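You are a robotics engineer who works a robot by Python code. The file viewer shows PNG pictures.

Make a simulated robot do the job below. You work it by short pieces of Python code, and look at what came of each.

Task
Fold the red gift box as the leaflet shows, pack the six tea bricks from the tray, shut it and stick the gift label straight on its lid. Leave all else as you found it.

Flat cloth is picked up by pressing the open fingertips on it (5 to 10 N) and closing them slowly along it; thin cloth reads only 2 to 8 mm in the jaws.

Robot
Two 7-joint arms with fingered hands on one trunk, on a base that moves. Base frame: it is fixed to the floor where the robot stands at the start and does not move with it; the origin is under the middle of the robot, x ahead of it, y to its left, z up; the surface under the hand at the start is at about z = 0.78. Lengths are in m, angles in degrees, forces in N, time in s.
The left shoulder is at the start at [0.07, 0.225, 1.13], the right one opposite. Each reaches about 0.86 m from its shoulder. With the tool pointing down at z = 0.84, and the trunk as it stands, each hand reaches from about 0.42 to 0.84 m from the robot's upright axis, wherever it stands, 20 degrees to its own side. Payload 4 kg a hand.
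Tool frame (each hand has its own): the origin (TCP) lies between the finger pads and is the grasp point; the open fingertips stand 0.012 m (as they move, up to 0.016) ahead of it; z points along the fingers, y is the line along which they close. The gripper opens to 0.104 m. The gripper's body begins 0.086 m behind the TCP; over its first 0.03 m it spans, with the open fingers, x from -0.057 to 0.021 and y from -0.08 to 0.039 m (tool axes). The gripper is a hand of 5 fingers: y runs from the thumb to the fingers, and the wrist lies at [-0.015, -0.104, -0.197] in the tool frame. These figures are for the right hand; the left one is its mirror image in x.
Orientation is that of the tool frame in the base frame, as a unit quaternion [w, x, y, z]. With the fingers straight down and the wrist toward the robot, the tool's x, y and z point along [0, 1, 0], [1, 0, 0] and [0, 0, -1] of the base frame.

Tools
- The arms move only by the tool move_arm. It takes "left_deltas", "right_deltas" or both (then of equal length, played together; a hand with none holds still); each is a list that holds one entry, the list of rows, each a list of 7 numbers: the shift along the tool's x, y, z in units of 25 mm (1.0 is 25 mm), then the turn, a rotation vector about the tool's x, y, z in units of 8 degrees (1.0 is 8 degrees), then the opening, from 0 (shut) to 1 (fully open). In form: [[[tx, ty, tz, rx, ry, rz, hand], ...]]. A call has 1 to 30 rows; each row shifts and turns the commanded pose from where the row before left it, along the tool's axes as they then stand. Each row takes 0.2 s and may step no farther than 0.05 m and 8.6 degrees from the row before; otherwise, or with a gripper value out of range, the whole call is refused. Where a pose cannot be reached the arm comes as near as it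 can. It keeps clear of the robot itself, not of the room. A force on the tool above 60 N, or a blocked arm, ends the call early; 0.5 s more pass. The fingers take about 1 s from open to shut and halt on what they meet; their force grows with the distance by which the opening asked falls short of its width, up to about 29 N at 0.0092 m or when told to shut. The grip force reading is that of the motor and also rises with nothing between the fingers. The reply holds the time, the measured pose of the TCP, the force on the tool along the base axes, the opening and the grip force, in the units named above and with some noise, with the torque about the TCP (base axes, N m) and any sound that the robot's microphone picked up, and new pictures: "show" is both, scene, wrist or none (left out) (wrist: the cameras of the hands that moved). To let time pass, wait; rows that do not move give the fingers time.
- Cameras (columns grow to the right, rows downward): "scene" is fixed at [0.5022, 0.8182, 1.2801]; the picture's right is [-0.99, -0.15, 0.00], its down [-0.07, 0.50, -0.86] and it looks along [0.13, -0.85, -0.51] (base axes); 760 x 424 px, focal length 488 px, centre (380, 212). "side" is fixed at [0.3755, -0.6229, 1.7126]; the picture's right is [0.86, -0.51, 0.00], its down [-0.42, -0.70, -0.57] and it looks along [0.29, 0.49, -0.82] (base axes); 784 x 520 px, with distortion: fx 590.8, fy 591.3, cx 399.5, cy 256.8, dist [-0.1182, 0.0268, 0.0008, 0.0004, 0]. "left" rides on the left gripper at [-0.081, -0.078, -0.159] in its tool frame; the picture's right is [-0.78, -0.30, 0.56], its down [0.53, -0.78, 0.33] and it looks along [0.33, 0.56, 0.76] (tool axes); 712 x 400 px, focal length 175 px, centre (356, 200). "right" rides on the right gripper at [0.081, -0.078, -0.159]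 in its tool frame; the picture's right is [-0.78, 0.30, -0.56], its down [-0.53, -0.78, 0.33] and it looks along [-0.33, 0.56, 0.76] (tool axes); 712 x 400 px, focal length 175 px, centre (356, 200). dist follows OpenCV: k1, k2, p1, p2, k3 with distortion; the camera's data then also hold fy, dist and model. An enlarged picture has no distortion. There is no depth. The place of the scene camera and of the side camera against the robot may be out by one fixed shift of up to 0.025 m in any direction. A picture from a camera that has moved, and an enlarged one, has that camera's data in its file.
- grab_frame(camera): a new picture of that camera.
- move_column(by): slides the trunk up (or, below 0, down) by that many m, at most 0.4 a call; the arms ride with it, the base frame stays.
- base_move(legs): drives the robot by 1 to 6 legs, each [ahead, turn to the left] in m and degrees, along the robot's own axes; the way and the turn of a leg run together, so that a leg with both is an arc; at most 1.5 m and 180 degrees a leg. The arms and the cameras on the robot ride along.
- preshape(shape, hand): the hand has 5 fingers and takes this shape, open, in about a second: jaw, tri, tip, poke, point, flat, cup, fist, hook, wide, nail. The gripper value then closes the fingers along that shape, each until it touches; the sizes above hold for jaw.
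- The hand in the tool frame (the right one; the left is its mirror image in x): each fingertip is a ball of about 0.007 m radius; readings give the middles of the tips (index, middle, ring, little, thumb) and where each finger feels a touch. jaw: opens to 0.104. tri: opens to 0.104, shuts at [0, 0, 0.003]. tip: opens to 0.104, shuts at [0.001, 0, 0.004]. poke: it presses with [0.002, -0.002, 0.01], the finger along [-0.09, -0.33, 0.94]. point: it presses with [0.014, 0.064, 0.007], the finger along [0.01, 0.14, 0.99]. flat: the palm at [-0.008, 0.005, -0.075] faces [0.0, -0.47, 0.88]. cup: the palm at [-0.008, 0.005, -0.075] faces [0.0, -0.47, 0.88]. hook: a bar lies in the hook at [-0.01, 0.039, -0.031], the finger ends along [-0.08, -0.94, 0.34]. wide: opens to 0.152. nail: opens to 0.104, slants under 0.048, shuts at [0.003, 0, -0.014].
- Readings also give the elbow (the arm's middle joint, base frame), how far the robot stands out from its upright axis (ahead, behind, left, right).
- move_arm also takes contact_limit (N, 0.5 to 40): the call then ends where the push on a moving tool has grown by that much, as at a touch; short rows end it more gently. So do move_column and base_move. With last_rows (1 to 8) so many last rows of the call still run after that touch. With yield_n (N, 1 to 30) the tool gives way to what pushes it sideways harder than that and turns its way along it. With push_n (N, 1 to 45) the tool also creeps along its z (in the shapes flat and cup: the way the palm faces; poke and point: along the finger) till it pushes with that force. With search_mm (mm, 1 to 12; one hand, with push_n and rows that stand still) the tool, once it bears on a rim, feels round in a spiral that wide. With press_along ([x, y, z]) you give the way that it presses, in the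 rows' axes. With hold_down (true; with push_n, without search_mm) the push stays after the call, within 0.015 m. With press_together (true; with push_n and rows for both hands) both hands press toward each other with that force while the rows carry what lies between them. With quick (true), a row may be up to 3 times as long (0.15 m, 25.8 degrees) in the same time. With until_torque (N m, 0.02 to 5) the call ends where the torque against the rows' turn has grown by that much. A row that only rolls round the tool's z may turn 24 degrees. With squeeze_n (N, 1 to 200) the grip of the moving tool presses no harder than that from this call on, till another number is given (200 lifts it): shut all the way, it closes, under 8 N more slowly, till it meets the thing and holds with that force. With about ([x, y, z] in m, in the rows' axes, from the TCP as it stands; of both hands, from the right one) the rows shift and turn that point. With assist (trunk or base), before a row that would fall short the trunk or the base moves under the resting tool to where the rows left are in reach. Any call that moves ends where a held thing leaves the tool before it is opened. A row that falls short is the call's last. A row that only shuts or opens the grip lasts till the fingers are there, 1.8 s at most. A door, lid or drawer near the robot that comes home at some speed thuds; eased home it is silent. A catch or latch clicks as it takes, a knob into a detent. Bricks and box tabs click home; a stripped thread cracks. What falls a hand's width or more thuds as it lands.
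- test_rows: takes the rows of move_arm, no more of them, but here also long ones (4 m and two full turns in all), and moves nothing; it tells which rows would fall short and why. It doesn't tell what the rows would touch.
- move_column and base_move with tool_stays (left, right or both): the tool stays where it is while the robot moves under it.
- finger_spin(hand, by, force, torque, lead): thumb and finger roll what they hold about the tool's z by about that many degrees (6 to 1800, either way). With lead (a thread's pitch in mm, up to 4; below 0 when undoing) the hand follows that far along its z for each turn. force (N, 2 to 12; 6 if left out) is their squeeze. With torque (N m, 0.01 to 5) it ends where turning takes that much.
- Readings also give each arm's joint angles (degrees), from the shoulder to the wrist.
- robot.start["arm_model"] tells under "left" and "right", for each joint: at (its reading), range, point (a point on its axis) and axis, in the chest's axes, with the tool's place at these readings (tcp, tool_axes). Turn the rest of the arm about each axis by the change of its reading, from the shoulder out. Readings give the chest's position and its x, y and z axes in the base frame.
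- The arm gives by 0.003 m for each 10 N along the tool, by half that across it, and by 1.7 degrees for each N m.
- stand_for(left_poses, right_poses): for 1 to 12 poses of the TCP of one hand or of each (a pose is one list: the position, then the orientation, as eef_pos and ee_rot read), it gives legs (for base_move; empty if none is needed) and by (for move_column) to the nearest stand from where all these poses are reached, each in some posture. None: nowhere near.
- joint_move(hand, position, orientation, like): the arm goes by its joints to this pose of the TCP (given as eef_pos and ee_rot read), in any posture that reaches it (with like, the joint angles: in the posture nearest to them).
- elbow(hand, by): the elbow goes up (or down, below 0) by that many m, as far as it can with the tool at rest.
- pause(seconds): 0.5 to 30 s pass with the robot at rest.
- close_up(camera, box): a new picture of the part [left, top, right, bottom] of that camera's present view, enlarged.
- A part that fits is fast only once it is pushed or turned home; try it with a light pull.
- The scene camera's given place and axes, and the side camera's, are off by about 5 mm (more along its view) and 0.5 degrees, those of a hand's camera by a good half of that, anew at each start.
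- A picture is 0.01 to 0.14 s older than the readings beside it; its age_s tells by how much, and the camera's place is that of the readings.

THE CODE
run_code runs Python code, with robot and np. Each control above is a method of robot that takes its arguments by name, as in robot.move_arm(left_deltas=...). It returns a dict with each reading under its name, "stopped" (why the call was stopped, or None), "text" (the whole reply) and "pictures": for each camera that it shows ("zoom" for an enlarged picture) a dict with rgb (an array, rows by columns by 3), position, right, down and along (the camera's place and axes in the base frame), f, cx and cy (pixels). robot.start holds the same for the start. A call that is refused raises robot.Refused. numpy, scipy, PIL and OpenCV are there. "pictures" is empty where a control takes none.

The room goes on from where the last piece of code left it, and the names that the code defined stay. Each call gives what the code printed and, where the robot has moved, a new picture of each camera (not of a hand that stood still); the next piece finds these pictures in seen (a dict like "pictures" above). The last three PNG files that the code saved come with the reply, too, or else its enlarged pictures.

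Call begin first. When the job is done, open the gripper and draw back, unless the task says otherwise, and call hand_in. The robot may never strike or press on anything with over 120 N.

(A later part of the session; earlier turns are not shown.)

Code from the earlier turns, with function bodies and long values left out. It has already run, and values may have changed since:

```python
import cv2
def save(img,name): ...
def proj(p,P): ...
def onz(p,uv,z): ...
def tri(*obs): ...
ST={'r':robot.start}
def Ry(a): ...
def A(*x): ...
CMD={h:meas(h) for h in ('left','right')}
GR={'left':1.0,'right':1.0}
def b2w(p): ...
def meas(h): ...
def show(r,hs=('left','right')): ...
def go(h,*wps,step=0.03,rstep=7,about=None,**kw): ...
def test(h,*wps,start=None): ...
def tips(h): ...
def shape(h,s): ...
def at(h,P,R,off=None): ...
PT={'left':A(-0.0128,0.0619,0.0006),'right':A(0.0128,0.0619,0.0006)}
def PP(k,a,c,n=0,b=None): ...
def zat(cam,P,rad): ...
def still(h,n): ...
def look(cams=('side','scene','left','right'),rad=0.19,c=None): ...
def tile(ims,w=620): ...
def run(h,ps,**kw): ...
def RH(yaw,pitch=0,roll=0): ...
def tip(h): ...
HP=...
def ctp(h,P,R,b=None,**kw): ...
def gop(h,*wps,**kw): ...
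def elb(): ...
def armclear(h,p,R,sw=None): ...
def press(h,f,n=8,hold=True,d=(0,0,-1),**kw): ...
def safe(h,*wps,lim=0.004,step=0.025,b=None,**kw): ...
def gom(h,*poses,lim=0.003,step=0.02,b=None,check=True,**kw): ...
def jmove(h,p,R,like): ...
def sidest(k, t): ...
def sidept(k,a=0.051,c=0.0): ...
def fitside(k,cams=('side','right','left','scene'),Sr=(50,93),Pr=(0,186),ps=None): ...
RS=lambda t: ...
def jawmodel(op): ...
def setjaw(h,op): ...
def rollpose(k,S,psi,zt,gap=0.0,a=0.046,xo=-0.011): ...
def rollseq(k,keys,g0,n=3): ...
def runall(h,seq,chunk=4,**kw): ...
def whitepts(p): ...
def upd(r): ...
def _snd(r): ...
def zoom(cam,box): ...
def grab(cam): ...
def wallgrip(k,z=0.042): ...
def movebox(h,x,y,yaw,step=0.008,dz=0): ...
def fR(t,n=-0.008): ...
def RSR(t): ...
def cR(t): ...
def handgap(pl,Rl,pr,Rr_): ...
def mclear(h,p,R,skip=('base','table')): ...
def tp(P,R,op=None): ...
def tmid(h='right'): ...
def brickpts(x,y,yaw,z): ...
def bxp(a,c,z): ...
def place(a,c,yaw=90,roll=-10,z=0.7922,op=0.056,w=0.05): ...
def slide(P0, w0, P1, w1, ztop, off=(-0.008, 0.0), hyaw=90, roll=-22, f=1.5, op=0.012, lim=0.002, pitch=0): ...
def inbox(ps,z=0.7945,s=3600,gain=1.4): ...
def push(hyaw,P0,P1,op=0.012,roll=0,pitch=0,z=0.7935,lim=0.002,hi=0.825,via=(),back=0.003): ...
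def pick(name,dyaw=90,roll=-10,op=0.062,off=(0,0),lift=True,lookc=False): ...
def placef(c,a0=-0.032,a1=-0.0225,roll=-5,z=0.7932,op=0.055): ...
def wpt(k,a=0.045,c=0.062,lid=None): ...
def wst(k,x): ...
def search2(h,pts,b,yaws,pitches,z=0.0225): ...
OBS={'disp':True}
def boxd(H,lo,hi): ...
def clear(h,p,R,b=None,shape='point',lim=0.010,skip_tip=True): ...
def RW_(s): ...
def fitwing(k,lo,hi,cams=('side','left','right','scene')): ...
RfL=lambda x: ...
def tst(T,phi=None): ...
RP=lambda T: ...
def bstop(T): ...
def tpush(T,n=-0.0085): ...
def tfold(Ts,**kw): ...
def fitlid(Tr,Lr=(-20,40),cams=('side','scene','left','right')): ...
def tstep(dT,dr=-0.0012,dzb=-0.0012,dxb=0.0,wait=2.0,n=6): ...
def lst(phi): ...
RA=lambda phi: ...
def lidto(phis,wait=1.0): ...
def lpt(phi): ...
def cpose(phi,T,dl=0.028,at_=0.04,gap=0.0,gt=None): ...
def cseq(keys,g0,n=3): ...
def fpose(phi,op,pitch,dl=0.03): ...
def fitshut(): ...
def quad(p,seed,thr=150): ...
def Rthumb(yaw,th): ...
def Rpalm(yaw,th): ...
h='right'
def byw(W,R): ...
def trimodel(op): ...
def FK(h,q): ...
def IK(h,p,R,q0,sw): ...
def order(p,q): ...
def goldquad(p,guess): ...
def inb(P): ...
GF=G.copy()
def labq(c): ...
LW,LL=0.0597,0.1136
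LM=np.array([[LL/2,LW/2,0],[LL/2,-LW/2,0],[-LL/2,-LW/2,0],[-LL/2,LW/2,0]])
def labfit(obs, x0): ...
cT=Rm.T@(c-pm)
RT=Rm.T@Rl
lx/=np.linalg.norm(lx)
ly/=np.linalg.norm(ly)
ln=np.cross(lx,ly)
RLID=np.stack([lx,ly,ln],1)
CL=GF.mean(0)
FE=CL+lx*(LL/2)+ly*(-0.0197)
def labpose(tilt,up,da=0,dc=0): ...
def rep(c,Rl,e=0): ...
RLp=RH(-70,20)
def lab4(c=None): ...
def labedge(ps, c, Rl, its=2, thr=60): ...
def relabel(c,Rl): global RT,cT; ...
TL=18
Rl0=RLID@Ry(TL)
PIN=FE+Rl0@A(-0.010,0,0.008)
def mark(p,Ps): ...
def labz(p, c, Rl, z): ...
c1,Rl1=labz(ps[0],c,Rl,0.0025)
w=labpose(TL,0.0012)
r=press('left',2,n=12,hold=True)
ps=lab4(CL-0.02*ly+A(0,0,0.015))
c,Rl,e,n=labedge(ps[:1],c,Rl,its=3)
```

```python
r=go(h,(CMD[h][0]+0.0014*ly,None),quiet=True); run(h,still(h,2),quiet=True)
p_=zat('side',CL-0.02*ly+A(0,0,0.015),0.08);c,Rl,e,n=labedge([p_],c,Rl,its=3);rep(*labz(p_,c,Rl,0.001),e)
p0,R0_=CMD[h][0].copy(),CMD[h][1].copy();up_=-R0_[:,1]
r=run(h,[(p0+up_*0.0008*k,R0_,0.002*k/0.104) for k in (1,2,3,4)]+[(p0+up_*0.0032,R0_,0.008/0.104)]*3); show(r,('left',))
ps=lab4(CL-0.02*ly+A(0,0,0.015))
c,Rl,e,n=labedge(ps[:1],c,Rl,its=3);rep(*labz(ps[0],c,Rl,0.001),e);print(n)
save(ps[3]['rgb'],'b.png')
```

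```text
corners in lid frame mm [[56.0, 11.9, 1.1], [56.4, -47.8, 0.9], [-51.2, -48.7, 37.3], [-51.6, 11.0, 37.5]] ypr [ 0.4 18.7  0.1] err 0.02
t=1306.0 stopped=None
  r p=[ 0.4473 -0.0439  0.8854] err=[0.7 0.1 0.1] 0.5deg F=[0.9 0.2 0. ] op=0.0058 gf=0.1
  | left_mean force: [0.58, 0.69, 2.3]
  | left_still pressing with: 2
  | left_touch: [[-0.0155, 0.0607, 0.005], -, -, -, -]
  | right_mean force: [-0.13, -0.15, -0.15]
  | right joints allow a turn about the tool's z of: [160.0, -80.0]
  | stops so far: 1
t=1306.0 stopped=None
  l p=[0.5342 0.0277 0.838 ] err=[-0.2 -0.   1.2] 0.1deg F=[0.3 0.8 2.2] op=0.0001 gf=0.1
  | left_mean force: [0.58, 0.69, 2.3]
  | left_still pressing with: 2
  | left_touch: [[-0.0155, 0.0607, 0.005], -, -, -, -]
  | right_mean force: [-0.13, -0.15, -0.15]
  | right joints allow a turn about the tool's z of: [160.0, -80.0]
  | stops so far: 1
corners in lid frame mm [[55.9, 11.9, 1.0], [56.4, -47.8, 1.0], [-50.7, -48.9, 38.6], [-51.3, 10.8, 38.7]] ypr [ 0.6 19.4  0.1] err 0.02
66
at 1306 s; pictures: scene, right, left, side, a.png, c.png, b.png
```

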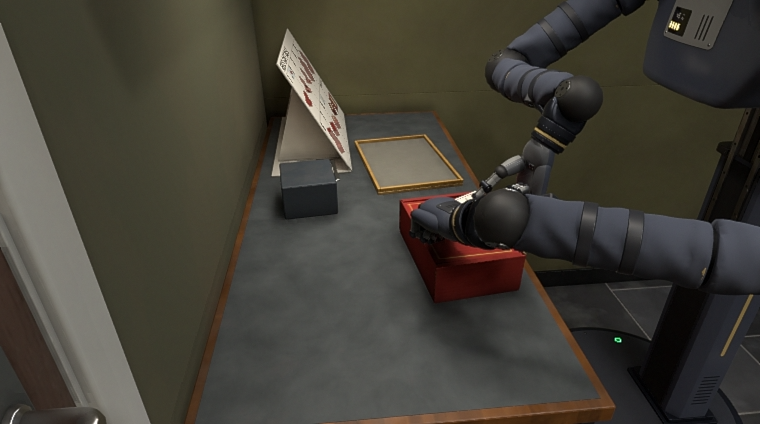

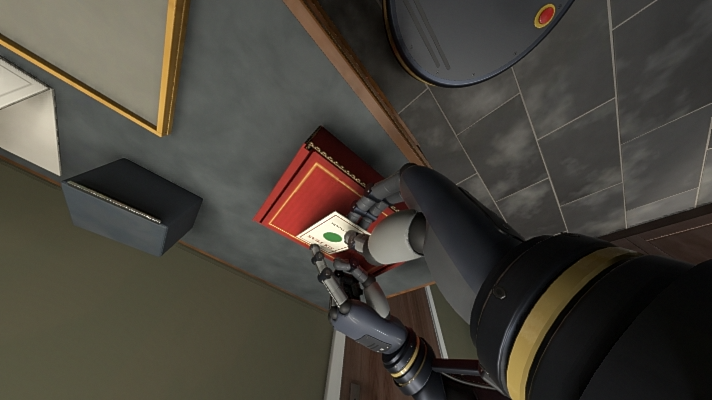

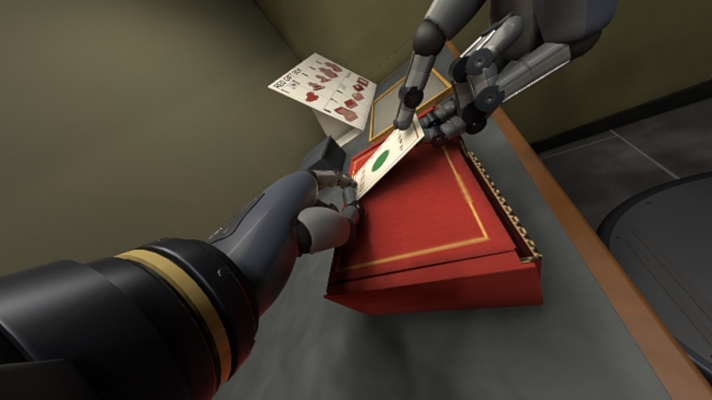

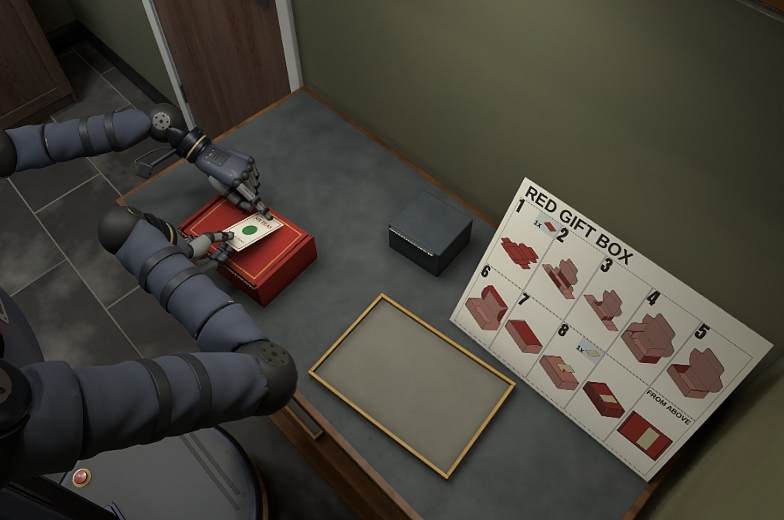

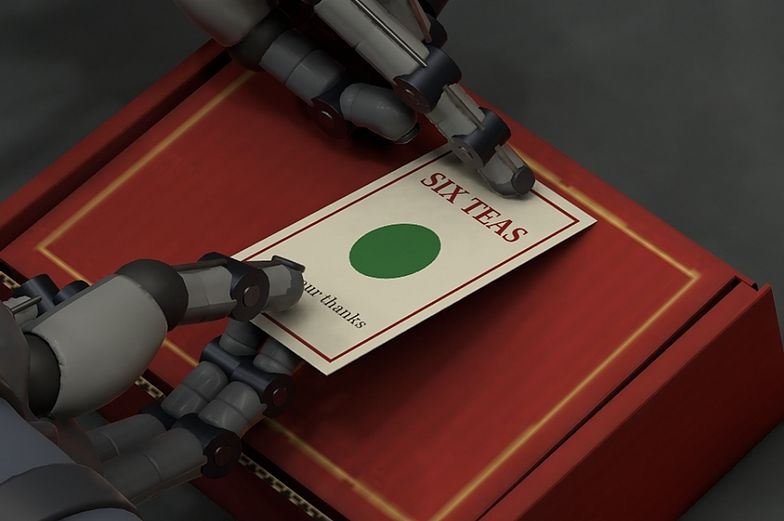

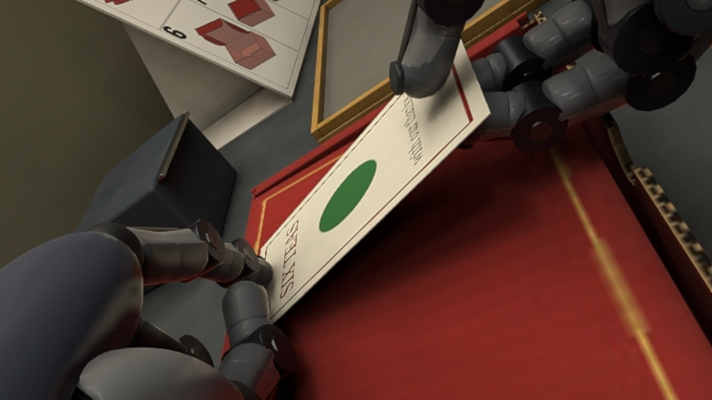

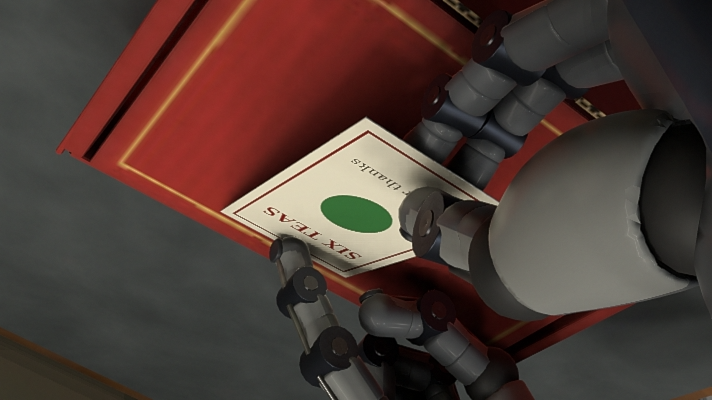

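```python
p0=CMD[h][0].copy();bk=-A(lx[0],lx[1],0)
print(test(h,(p0+0.06*bk,None)).split('\n')[0])
r=go(h,(p0+0.006*bk+A(0,0,-0.003),None),(p0+0.030*bk+A(0,0,-0.003),None),step=0.0013); run(h,still(h,4),quiet=True); show(ST['r'],('left',))
ps=lab4(CL-0.02*ly+A(0,0,0.005))
save(ps[3]['rgb'],'b.png')
c0=CL-0.0185*ly+0.001*ln
c,Rl,e,n=labedge(ps[:1],c0,RLID,its=3);rep(*labz(ps[0],c,Rl,0.001),e);print(n)
```

```text
every row is in reach
t=1311.3 stopped=None
  r p=[ 0.419  -0.0479  0.8837] err=[ 2.1 -0.2  1.4] 0.4deg F=[ 0.8 -0.7  0.6] op=0.0089 gf=0.0
  | left_still pressing with: 2
  | left_touch: [[-0.0129, 0.062, 0.0042], -, -, -, -]
  | right joints allow a turn about the tool's z of: [160.0, -70.0]
  | stops so far: 1
t=1312.2 stopped=None
  l p=[0.5334 0.0287 0.8333] err=[-1.   1.  -3.5] 0.1deg F=[-0.6 -0.3  2.4] op=0.0959 gf=0.1
  | left_mean force: [-0.06, -0.18, 2.17]
  | left_still pressing with: 2
  | left_touch: [[-0.0139, 0.061, 0.0053], -, -, -, -]
  | right_mean force: [0.17, 0.1, -0.05]
  | right joints allow a turn about the tool's z of: [160.0, -70.0]
  | stops so far: 1
corners in lid frame mm [[55.1, 11.7, 1.0], [55.9, -48.0, 1.0], [-57.7, -49.6, 0.8], [-58.5, 10.1, 0.8]] ypr [ 0.8 -0.1  0. ] err 0.01
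80
at 1312 s; pictures: scene, right, left, side, a.png, c.png, b.png
```

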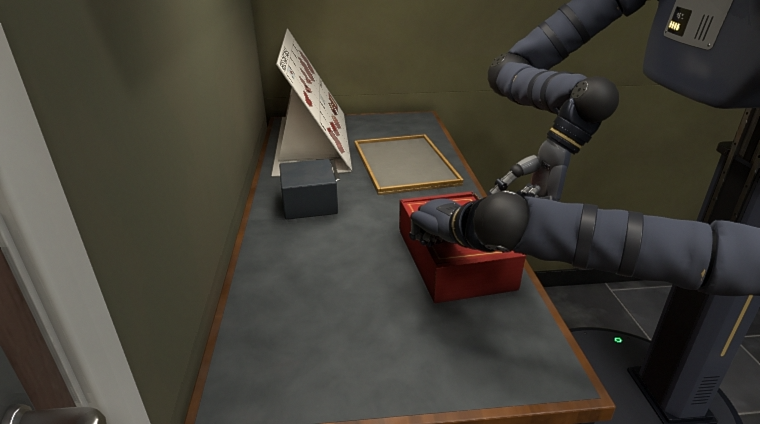

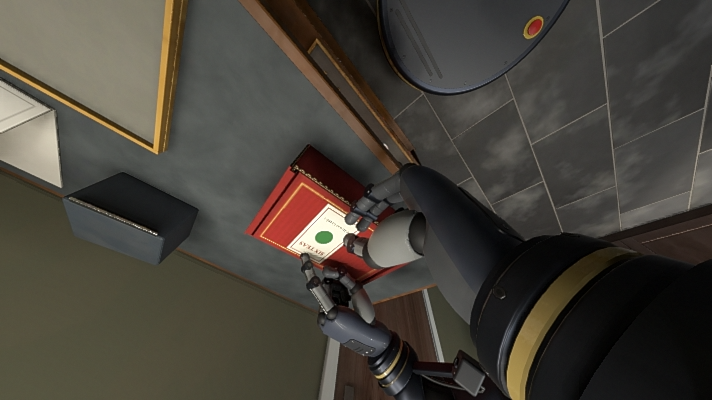

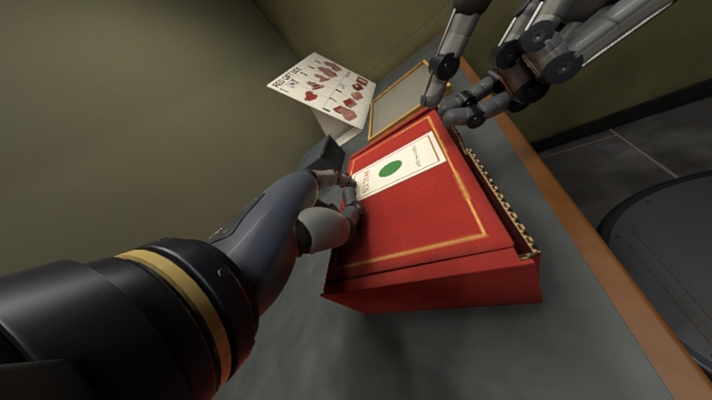

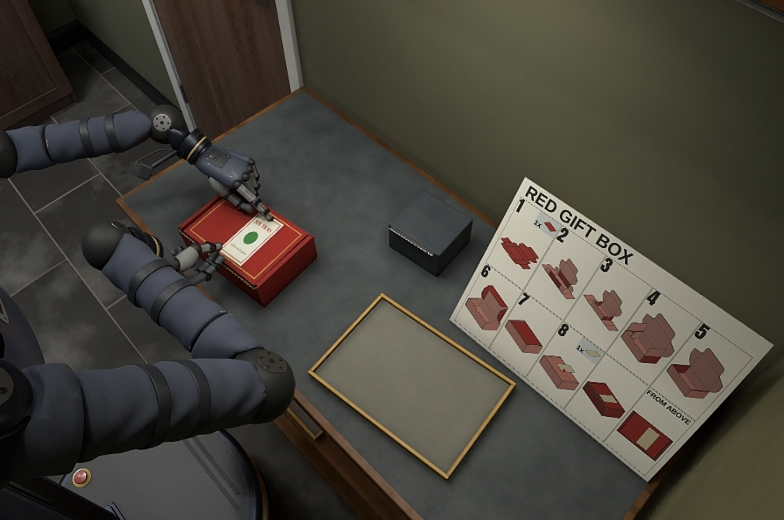

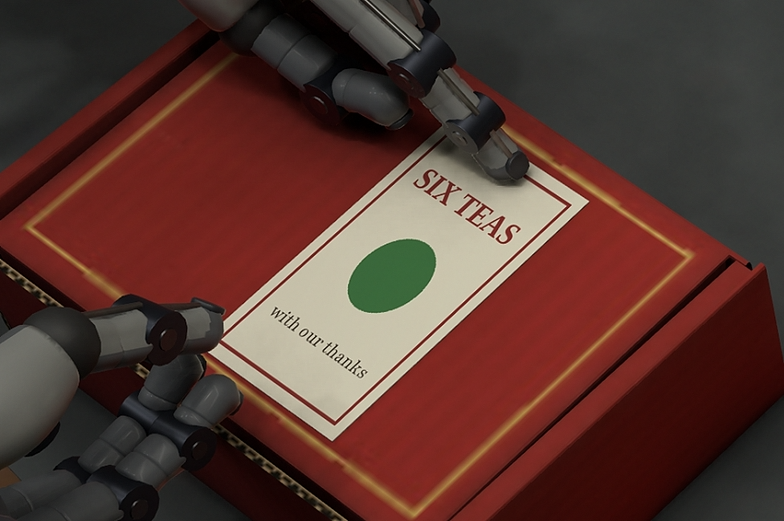

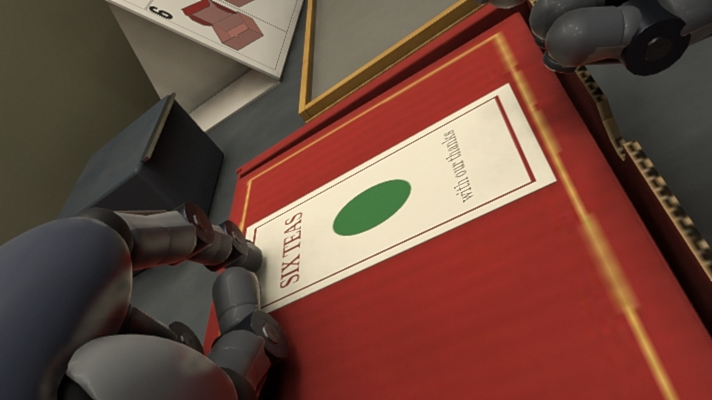

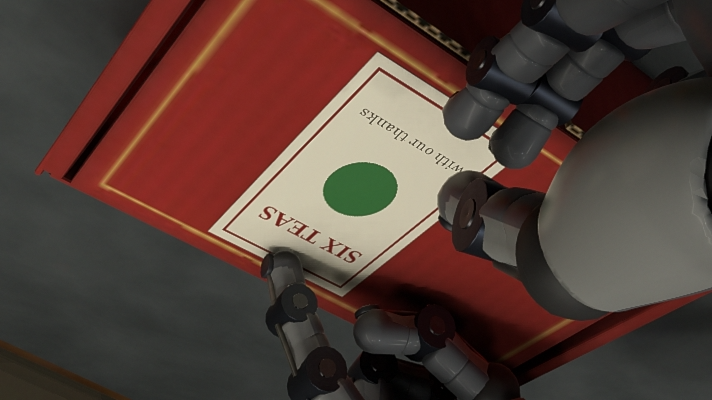

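```python
r=gom(h,(CMD[h][0]+A(0,-0.01,0.04),None),(A(0.52,-0.30,0.97),Rpalm(6.7,5),0.4),step=0.03,lim=0.002); HP['tri']=trimodel(0.042)
r=press('left',7,n=10,hold=False); print(tips('left')[0])
def lidp(a,c,n): return CL+lx*a+ly*c+ln*n
def dab(a,c,f=7,n=10):
    t=tip('left') if False else tips('left')[0]
    gop('left',(A(t[0],t[1],max(t[2]+0.006,0.866)),RLp),(lidp(a,c,0.016),RLp),(lidp(a,c,0.0095),RLp),step=0.012,quiet=True)
    r=press('left',f,n=n,hold=False,quiet=True)
    print((a,c),'F',b2w(r['left_force']).round(1),'tip',((tips('left')[0]-CL)@RLID*1000).round(1),r['stopped'],[l for l in r['text'].split('\n') if 'sound' in l or 'heard' in l or 'click' in l or 'left_touch' in l])
    return r
r=dab(0.0,-0.019,8,14); show(r,('left',))
ps=lab4(CL-0.02*ly+A(0,0,0.005))
```

```text
t=1317.0 stopped=None
  l p=[0.5345 0.028  0.8313] err=[ 0.2  0.3 -5.5] 0.8deg F=[-0.2  2.3  6.8] op=0.0000 gf=0.1
  | left_mean force: [-0.63, 1.34, 5.31]
  | left_touch: [[-0.0145, 0.0619, 0.0041], -, -, -, -]
  | right_mean force: [0.14, 0.01, 0.03]
  | left joints allow a turn about the tool's z of: [140.0, -150.0]
  | stops so far: 1
[ 0.5431 -0.0334  0.8539]
(0.0, -0.019) F [-0.8  0.6  8.2] tip [ -2.3 -19.3   5.1] None ['left_touch: [[-0.014, 0.0618, 0.0042], -, -, -, -]']
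t=1322.1 stopped=None
  l p=[0.4835 0.0228 0.8308] err=[0. 0. 0.] 0.0deg F=[-0.8  0.6  8.2] op=0.0001 gf=0.0
  | left_mean force: [-1.31, 1.35, 6.75]
  | left_touch: [[-0.014, 0.0618, 0.0042], -, -, -, -]
  | right_mean force: [0.02, -0.01, 0.08]
  | left joints allow a turn about the tool's z of: [160.0, -130.0]
  | stops so far: 1
at 1322 s; pictures: scene, right, left, side, a.png, b.png, c.png
```

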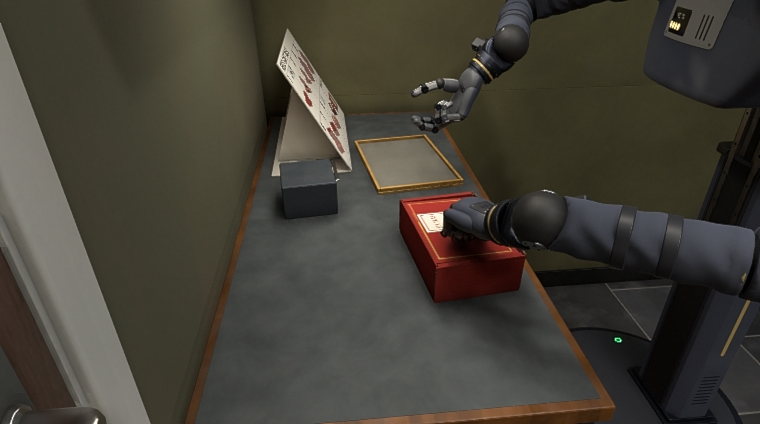

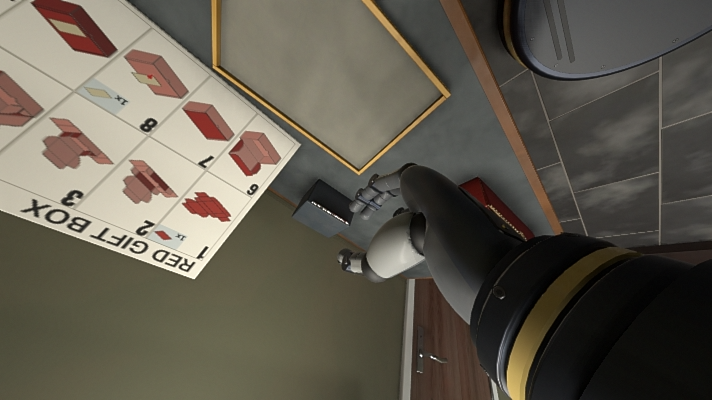

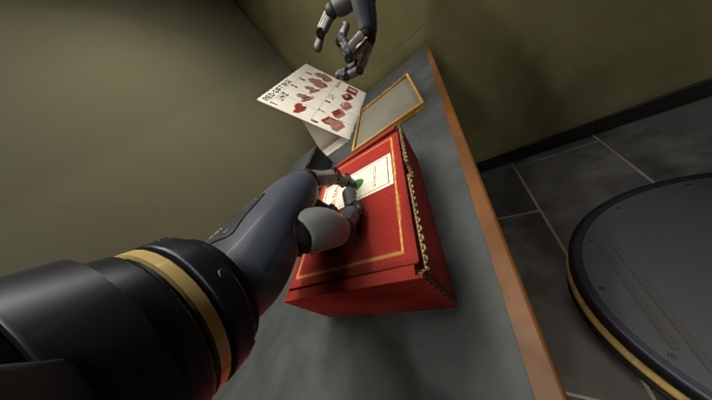

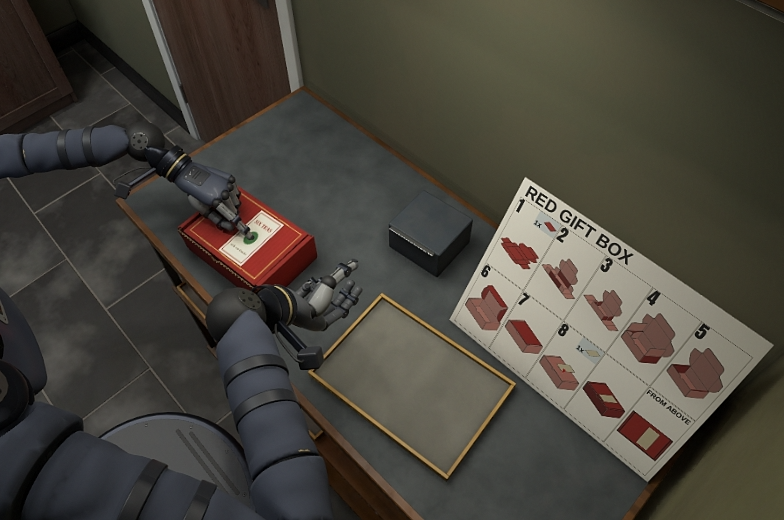

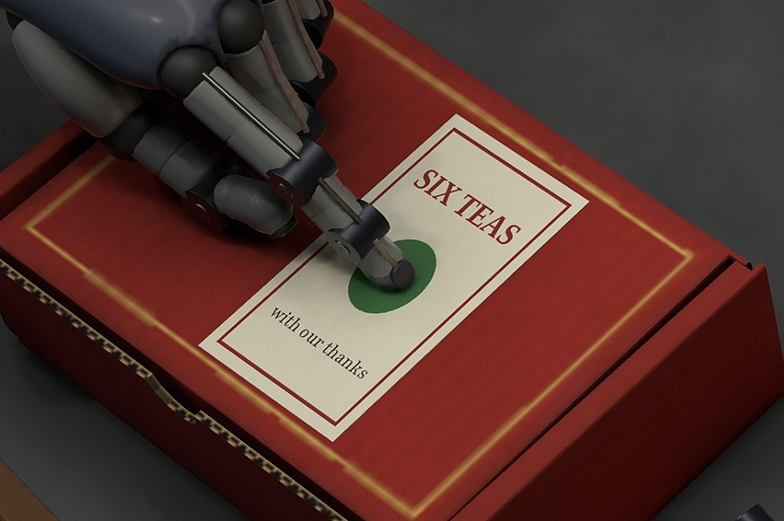

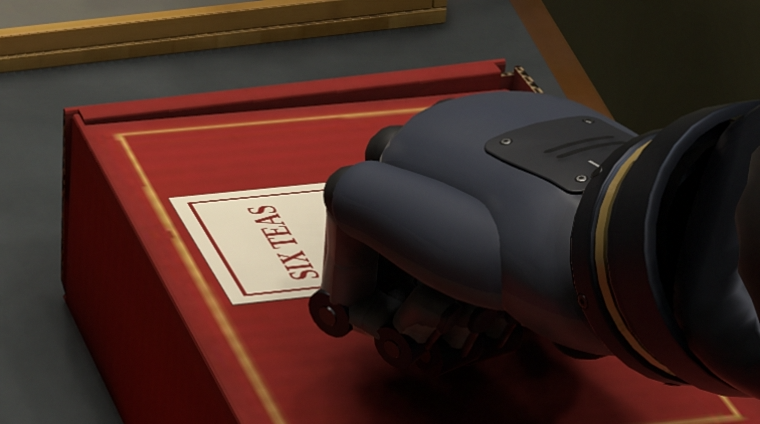

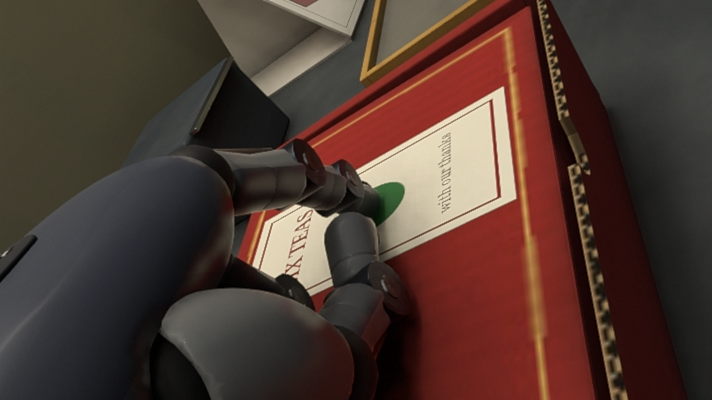

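```python
RLp=RH(-75,15)
pts=[(-0.025,-0.019),(-0.047,-0.019),(-0.047,-0.040),(-0.018,-0.040),(0.016,-0.040),(0.046,-0.039),(0.025,-0.019),(0.046,0.003),(0.016,0.003),(-0.018,0.002),(-0.047,0.002)]
for a,c in pts:
    cl={k:v for k,v in ctp('left',lidp(a,c,0.006),RLp,lim=0.006).items() if not k.endswith('idx')}
    if cl: print('close',a,c,cl)
for a,c in pts:
    r=dab(a,c,8,9)
    if r['stopped']: break
t=tips('left')[0]
gop('left',(t+A(0,0,0.03),RLp),(lidp(0.0,0.16,0.07),RLp),step=0.02,quiet=True)
pp=look(('side','scene','left'),rad=0.13,c=PP('base',-0.01,0,0.05))
for p,n in zip(pp,'abc'): save(p['rgb'],n+'.png')
```

```text
(-0.025, -0.019) F [-1.5  2.1  7.9] tip [-25.6 -21.    4.2] None ['left_touch: [[-0.0136, 0.0626, 0.0037], -, -, -, -]']
(-0.047, -0.019) F [-1.   0.6  7.4] tip [-49.4 -21.9   5.2] None ['left_touch: [[-0.0142, 0.0622, 0.0042], -, -, -, -]']
(-0.047, -0.04) F [-1.1  1.2  8.7] tip [-48.6 -42.8   4.6] None ['left_touch: [[-0.014, 0.0629, 0.0043], -, -, -, -]']
(-0.018, -0.04) F [-0.4  1.5  9.2] tip [-17.1 -40.7   6.7] None ['left_touch: [[-0.0137, 0.0631, 0.0042], -, -, -, -]']
(0.016, -0.04) F [-1.4  1.   9. ] tip [ 15.3 -42.2   5.6] None ['left_touch: [[-0.0127, 0.0619, 0.0032], -, -, -, -]']
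(0.046, -0.039) F [-0.5  1.   8.5] tip [ 43.3 -40.9   4.9] None ['left_touch: [[-0.0146, 0.0622, 0.0042], -, -, -, -]']
(0.025, -0.019) F [-0.9 -0.5  8.6] tip [ 24.  -20.9   4.8] None ['left_touch: [[-0.014, 0.0634, 0.0036], -, -, -, -]']
(0.046, 0.003) F [-1.2 -0.   8.1] tip [44.6  2.5  5.1] None ['left_touch: [[-0.0131, 0.0622, 0.0041], -, -, -, -]']
(0.016, 0.003) F [-0.6  1.   7.9] tip [15.5  0.6  4.9] None ['left_touch: [[-0.0139, 0.0624, 0.0041], -, -, -, -]']
(-0.018, 0.002) F [ 0.5 -0.   8.3] tip [-20.   -0.1   4.8] None ['left_touch: [[-0.0136, 0.0622, 0.0041], -, -, -, -]']
(-0.047, 0.002) F [-1.5  0.3  8.4] tip [-49.    2.2   5.2] None ['left_touch: [[-0.0124, 0.0617, 0.0034], -, -, -, -]']
at 1365 s; pictures: scene, left, side, a.png, b.png, c.png
```

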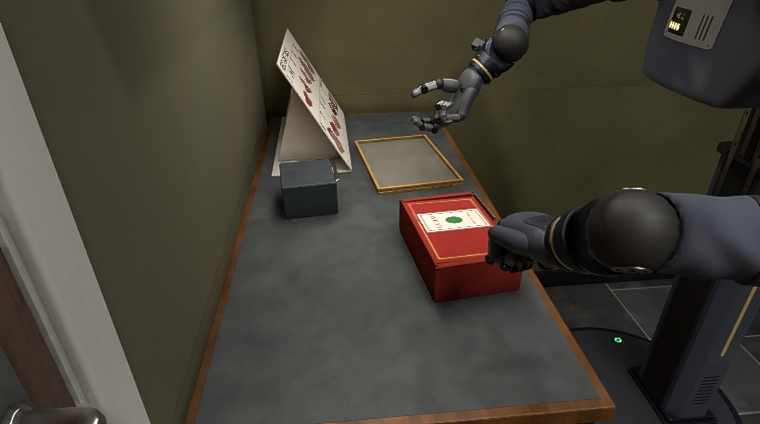

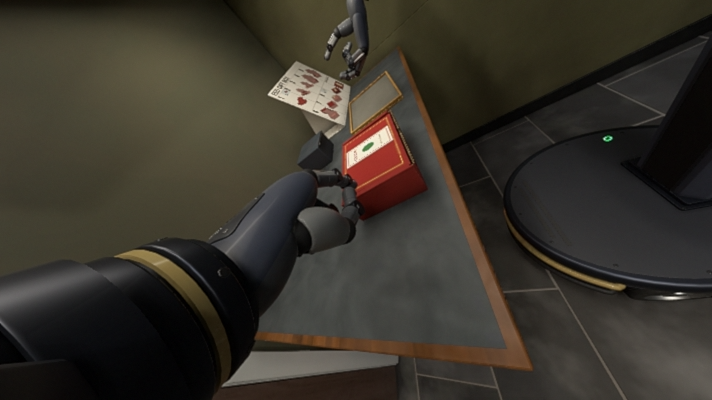

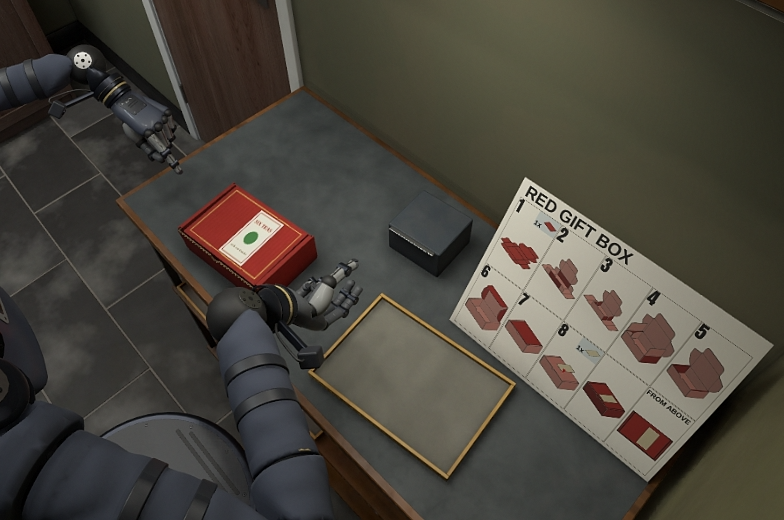

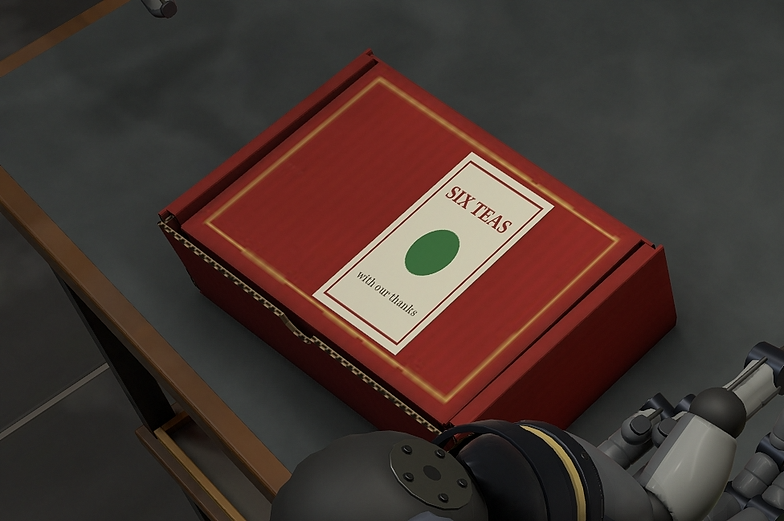

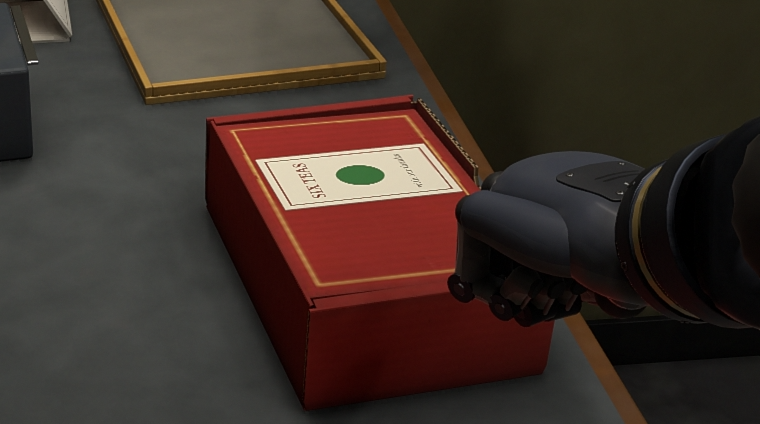

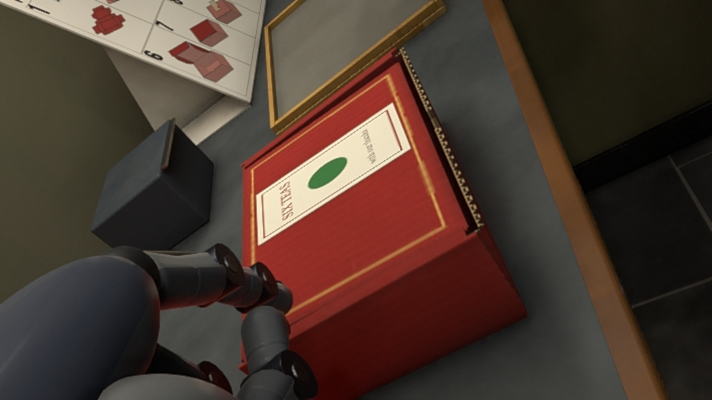

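```python
def labrel(p):
    # label corners against the gold frame, in one picture
    g=goldquad(p,list(GF));F=((GF-CL)@RLID)[:,:2]
    H=cv2.getPerspectiveTransform(np.float32(g),np.float32(F*1000))
    c,Rl,e,n=labedge([p],CL-0.019*ly-0.001*lx+0.001*ln,RLID,its=3)
    Q=cv2.perspectiveTransform(np.float32([proj(p,LM@Rl.T+c)]),H)[0]
    d=Q[0]+Q[1]-Q[2]-Q[3]
    print('label centre mm',Q.mean(0).round(2),'turn %.2f deg'%np.degrees(np.arctan2(d[1],d[0])),'| frame shift mm',(np.mean([onz(p,g[i],GF[i,2])-GF[i] for i in range(4)],0)@RLID*1000).round(1))
labrel(pp[0])
gop('left',(lidp(0.0,-0.019,0.03),RLp),step=0.02,quiet=True)
r=dab(0.0,-0.019,3,9)
for k in range(3):
    p0,R0_=CMD['left'][0].copy(),CMD['left'][1].copy()
    r=run('left',[(p0+lx*0.001*min(i+1,2),R0_,GR['left']) for i in range(5)],push_n=3,press_along=[float(v) for v in R0_.T@A(0,0,-1)],quiet=True)
    print(b2w(r['left_mean force']).round(2) if 'left_mean force' in r else b2w(r['left_force']).round(2),((tips('left')[0]-CL)@RLID*1000).round(1))
t=tips('left')[0]
gop('left',(t+A(0,0,0.03),RLp),(lidp(0.0,0.19,0.09),RLp),step=0.02,quiet=True)
pp=look(('side','scene','left'),rad=0.13,c=PP('base',-0.01,0,0.05));labrel(pp[0])
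for p,n in zip(pp,'abc'): save(p['rgb'],n+'.png')
```

```text
label centre mm [ -0.78 -18.32] turn 0.95 deg | frame shift mm [-0.3  0.   0. ]
(0.0, -0.019) F [-0.1 -0.2  3.8] tip [ -1.4 -21.6   6.4] None ['left_touch: [[-0.0128, 0.0613, 0.0054], -, -, -, -]']
[-0.02 -0.89  2.6 ] [  0.7 -19.4   6.7]
[-1.62 -0.25  3.53] [  3.3 -19.4   6.4]
[-0.97 -0.37  2.93] [  5.3 -18.2   5.9]
label centre mm [ -0.78 -18.33] turn 0.95 deg | frame shift mm [-0.3  0.   0. ]
at 1377 s; pictures: scene, left, side, a.png, b.png, c.png
```

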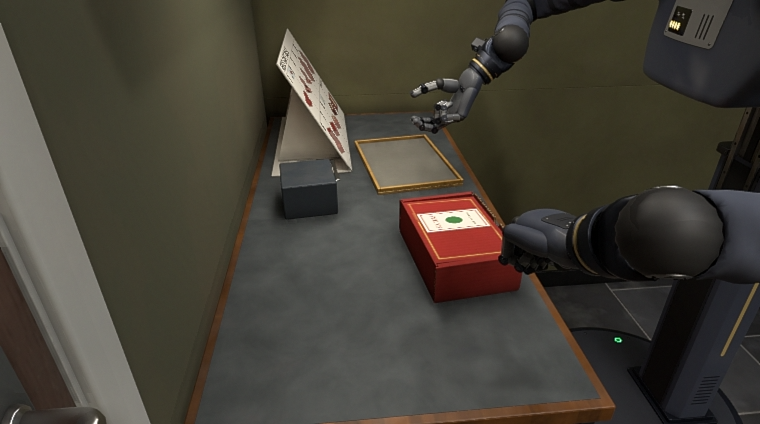

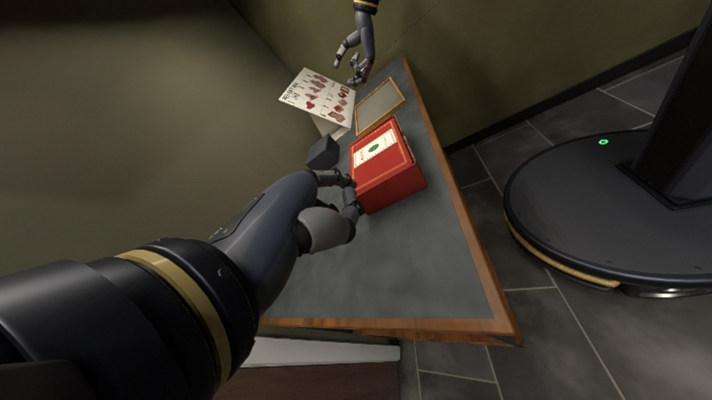

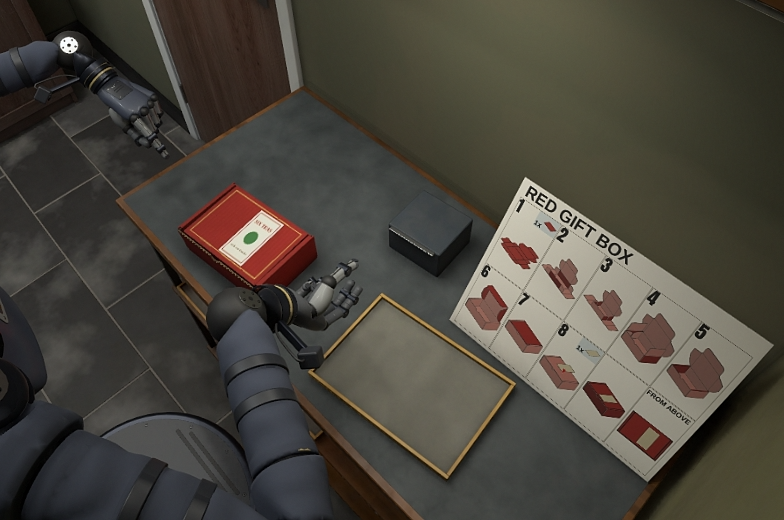

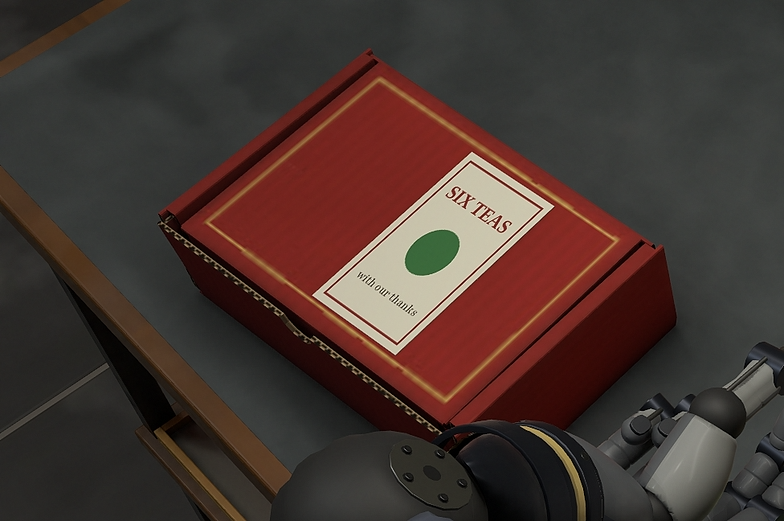

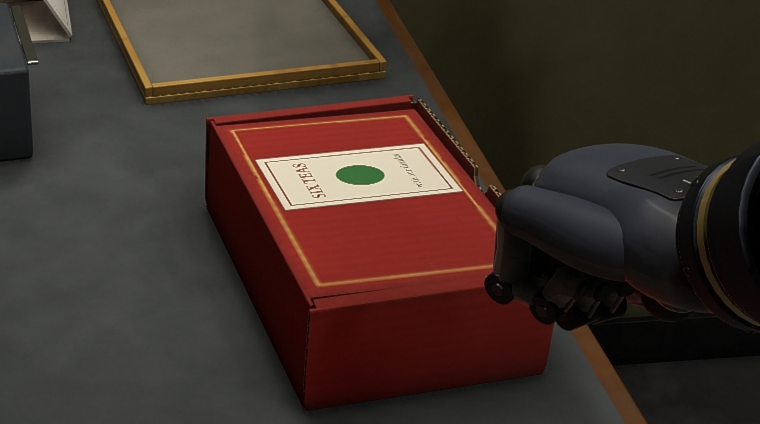

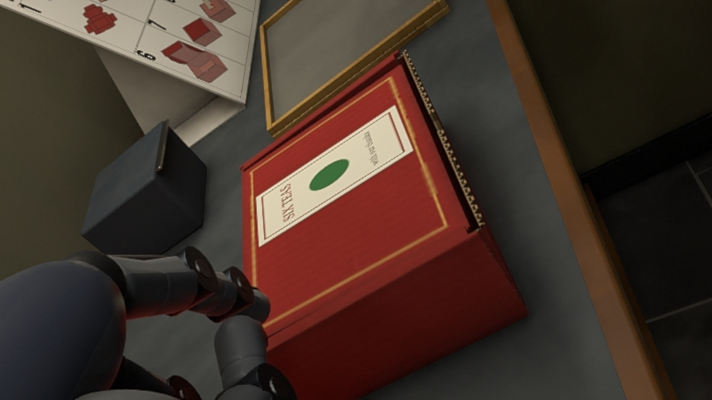

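```python
OBS['disp']=True
wl=(A(0.42,0.33,1.02),RH(-40,25)); wr=(A(0.50,-0.36,1.04),Rpalm(0,0))
print(armclear('left',*wl),armclear('right',*wr)); print(test('left',wl).split('\n')[0],test('right',wr).split('\n')[0])
gom('left',wl,step=0.03); gom('right',wr,step=0.03)
shape('left','jaw'); shape('right','jaw')
r=upd(robot.pause(seconds=10)); show(r); elb()
pp=look(('side','scene'),rad=0.13,c=PP('base',-0.01,0,0.05));labrel(pp[0])
G2=[tri((pp[0],a_),(pp[1],b_))[0] for a_,b_ in zip(goldquad(pp[0],list(GF)),goldquad(pp[1],list(GF)))];print(((np.array(G2)-GF)*1000).round(1))
save(tile([pp[0]['rgb'],pp[1]['rgb']]),'a.png')
s1=grab('side')['rgb'];s0=robot.start['pictures']['side']['rgb'];c1=grab('scene')['rgb'];c0=robot.start['pictures']['scene']['rgb']
save(tile([s0,s1]),'b.png');save(tile([cv2.addWeighted(s0,0.5,s1,0.5,0),cv2.addWeighted(c0,0.5,c1,0.5,0)]),'c.png')
```

```text
{'elbow': array([-0.015,  0.437,  1.128]), 'table': 0.365, 'reach': 0.402} {'elbow': array([ 0.16 , -0.62 ,  1.151]), 'table': 0.324, 'reach': 0.258}
every row is in reach every row is in reach
t=1392.2 stopped=None
  l p=[0.4191 0.3278 1.0194] err=[-0.9 -2.2 -0.6] 0.5deg F=[1.2 0.1 0.5] op=0.1013 gf=0.0
  r p=[ 0.5002 -0.3622  1.0384] err=[ 0.2 -2.2 -1.6] 0.4deg F=[-0.5  0.3  0.7] op=0.0976 gf=0.1
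  | left_mean force: [0.02, 0.03, -0.01]
  | right_mean force: [0.0, -0.02, -0.01]
  | stops so far: 1
elbows [-0.018  0.438  1.129] [ 0.166 -0.622  1.17 ]
label centre mm [ -0.8  -18.28] turn 0.95 deg | frame shift mm [-0.3 -0.   0. ]
[[ 0.5 -0.1 -0.1]
 [-1.8 -0.3  0.6]
 [ 1.9 -0.2 -0.5]
 [-0.4 -0.2  0.2]]
at 1394 s; pictures: scene, right, left, side, a.png, b.png, c.png
```

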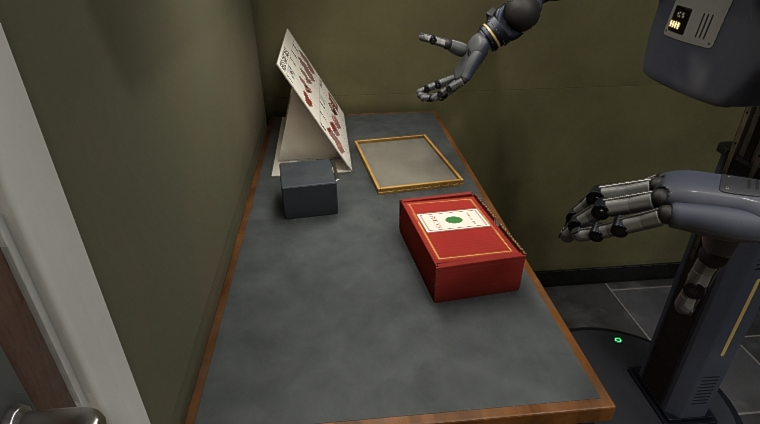

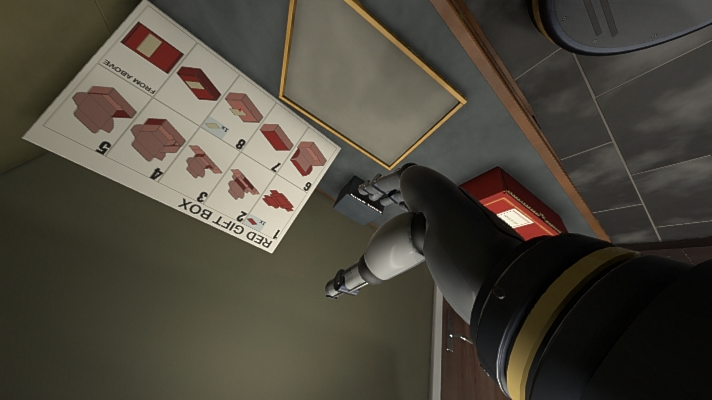

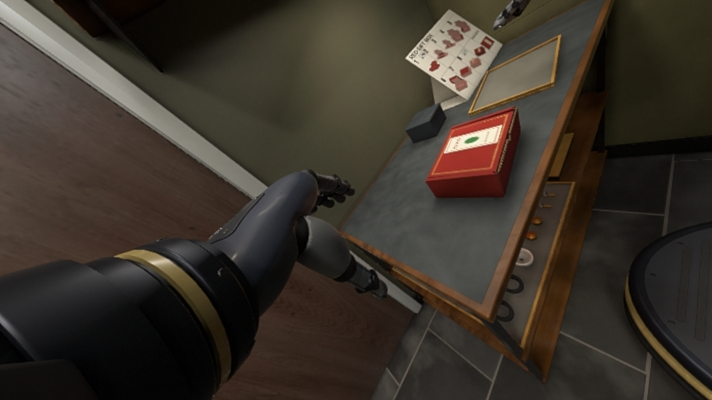

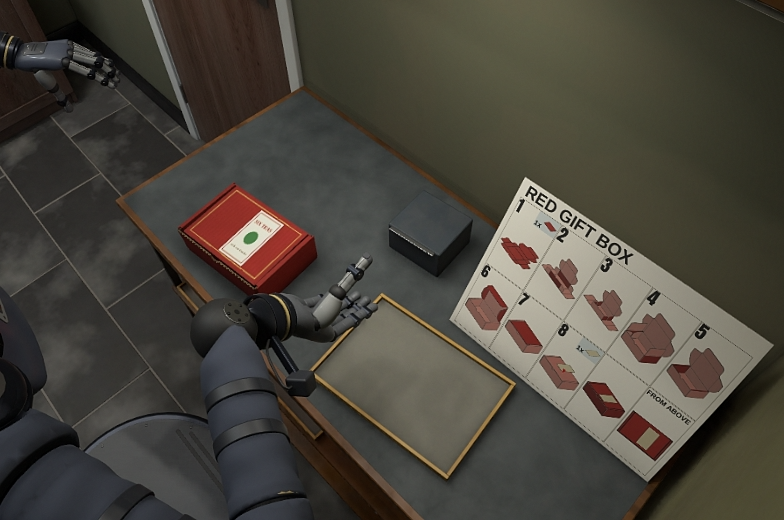

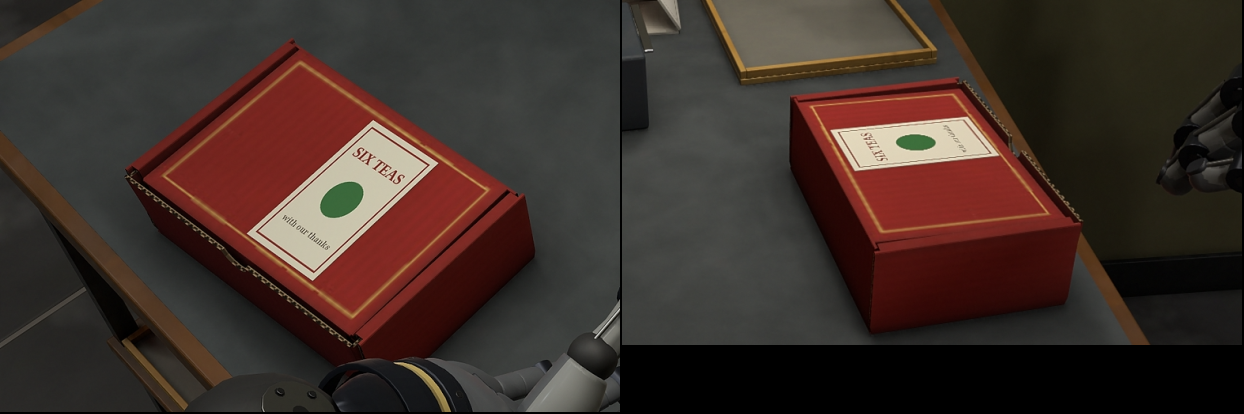

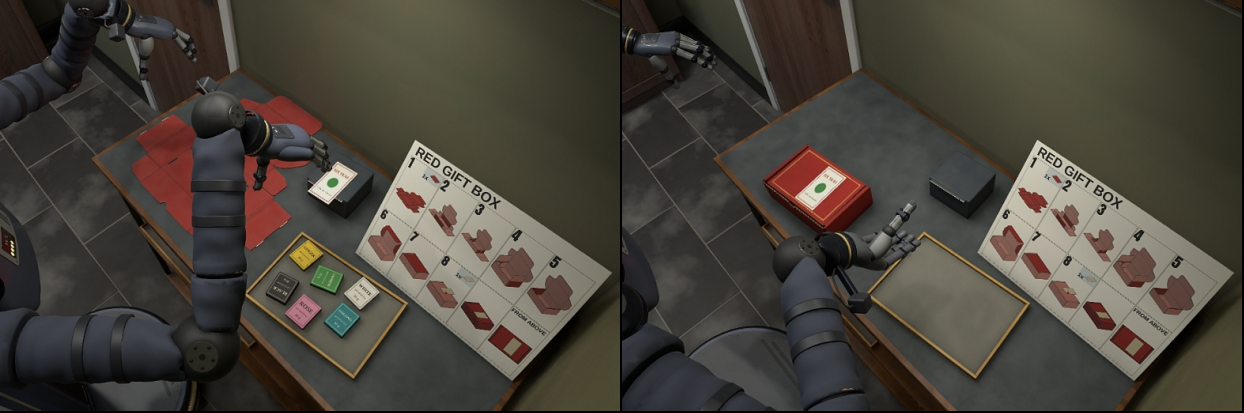

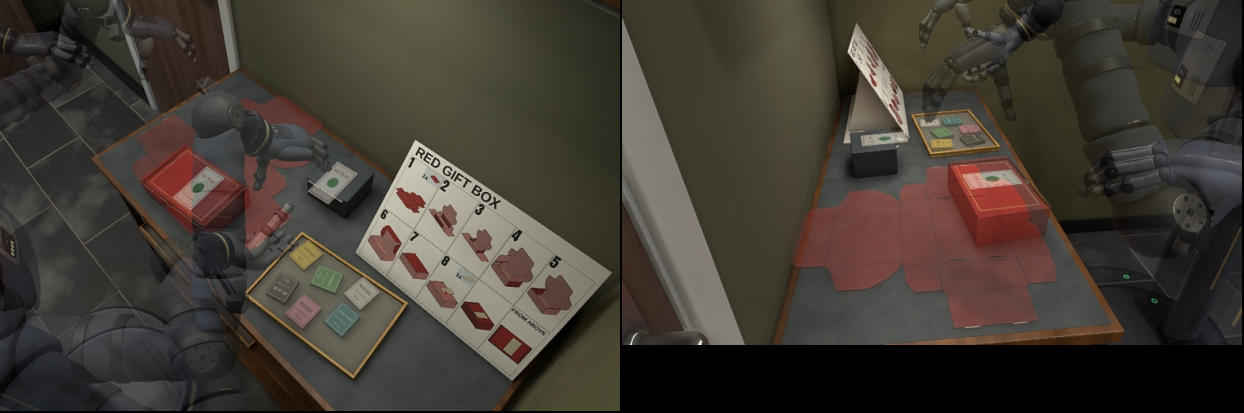

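Request:
hand_in()

```text
Handed in.
```

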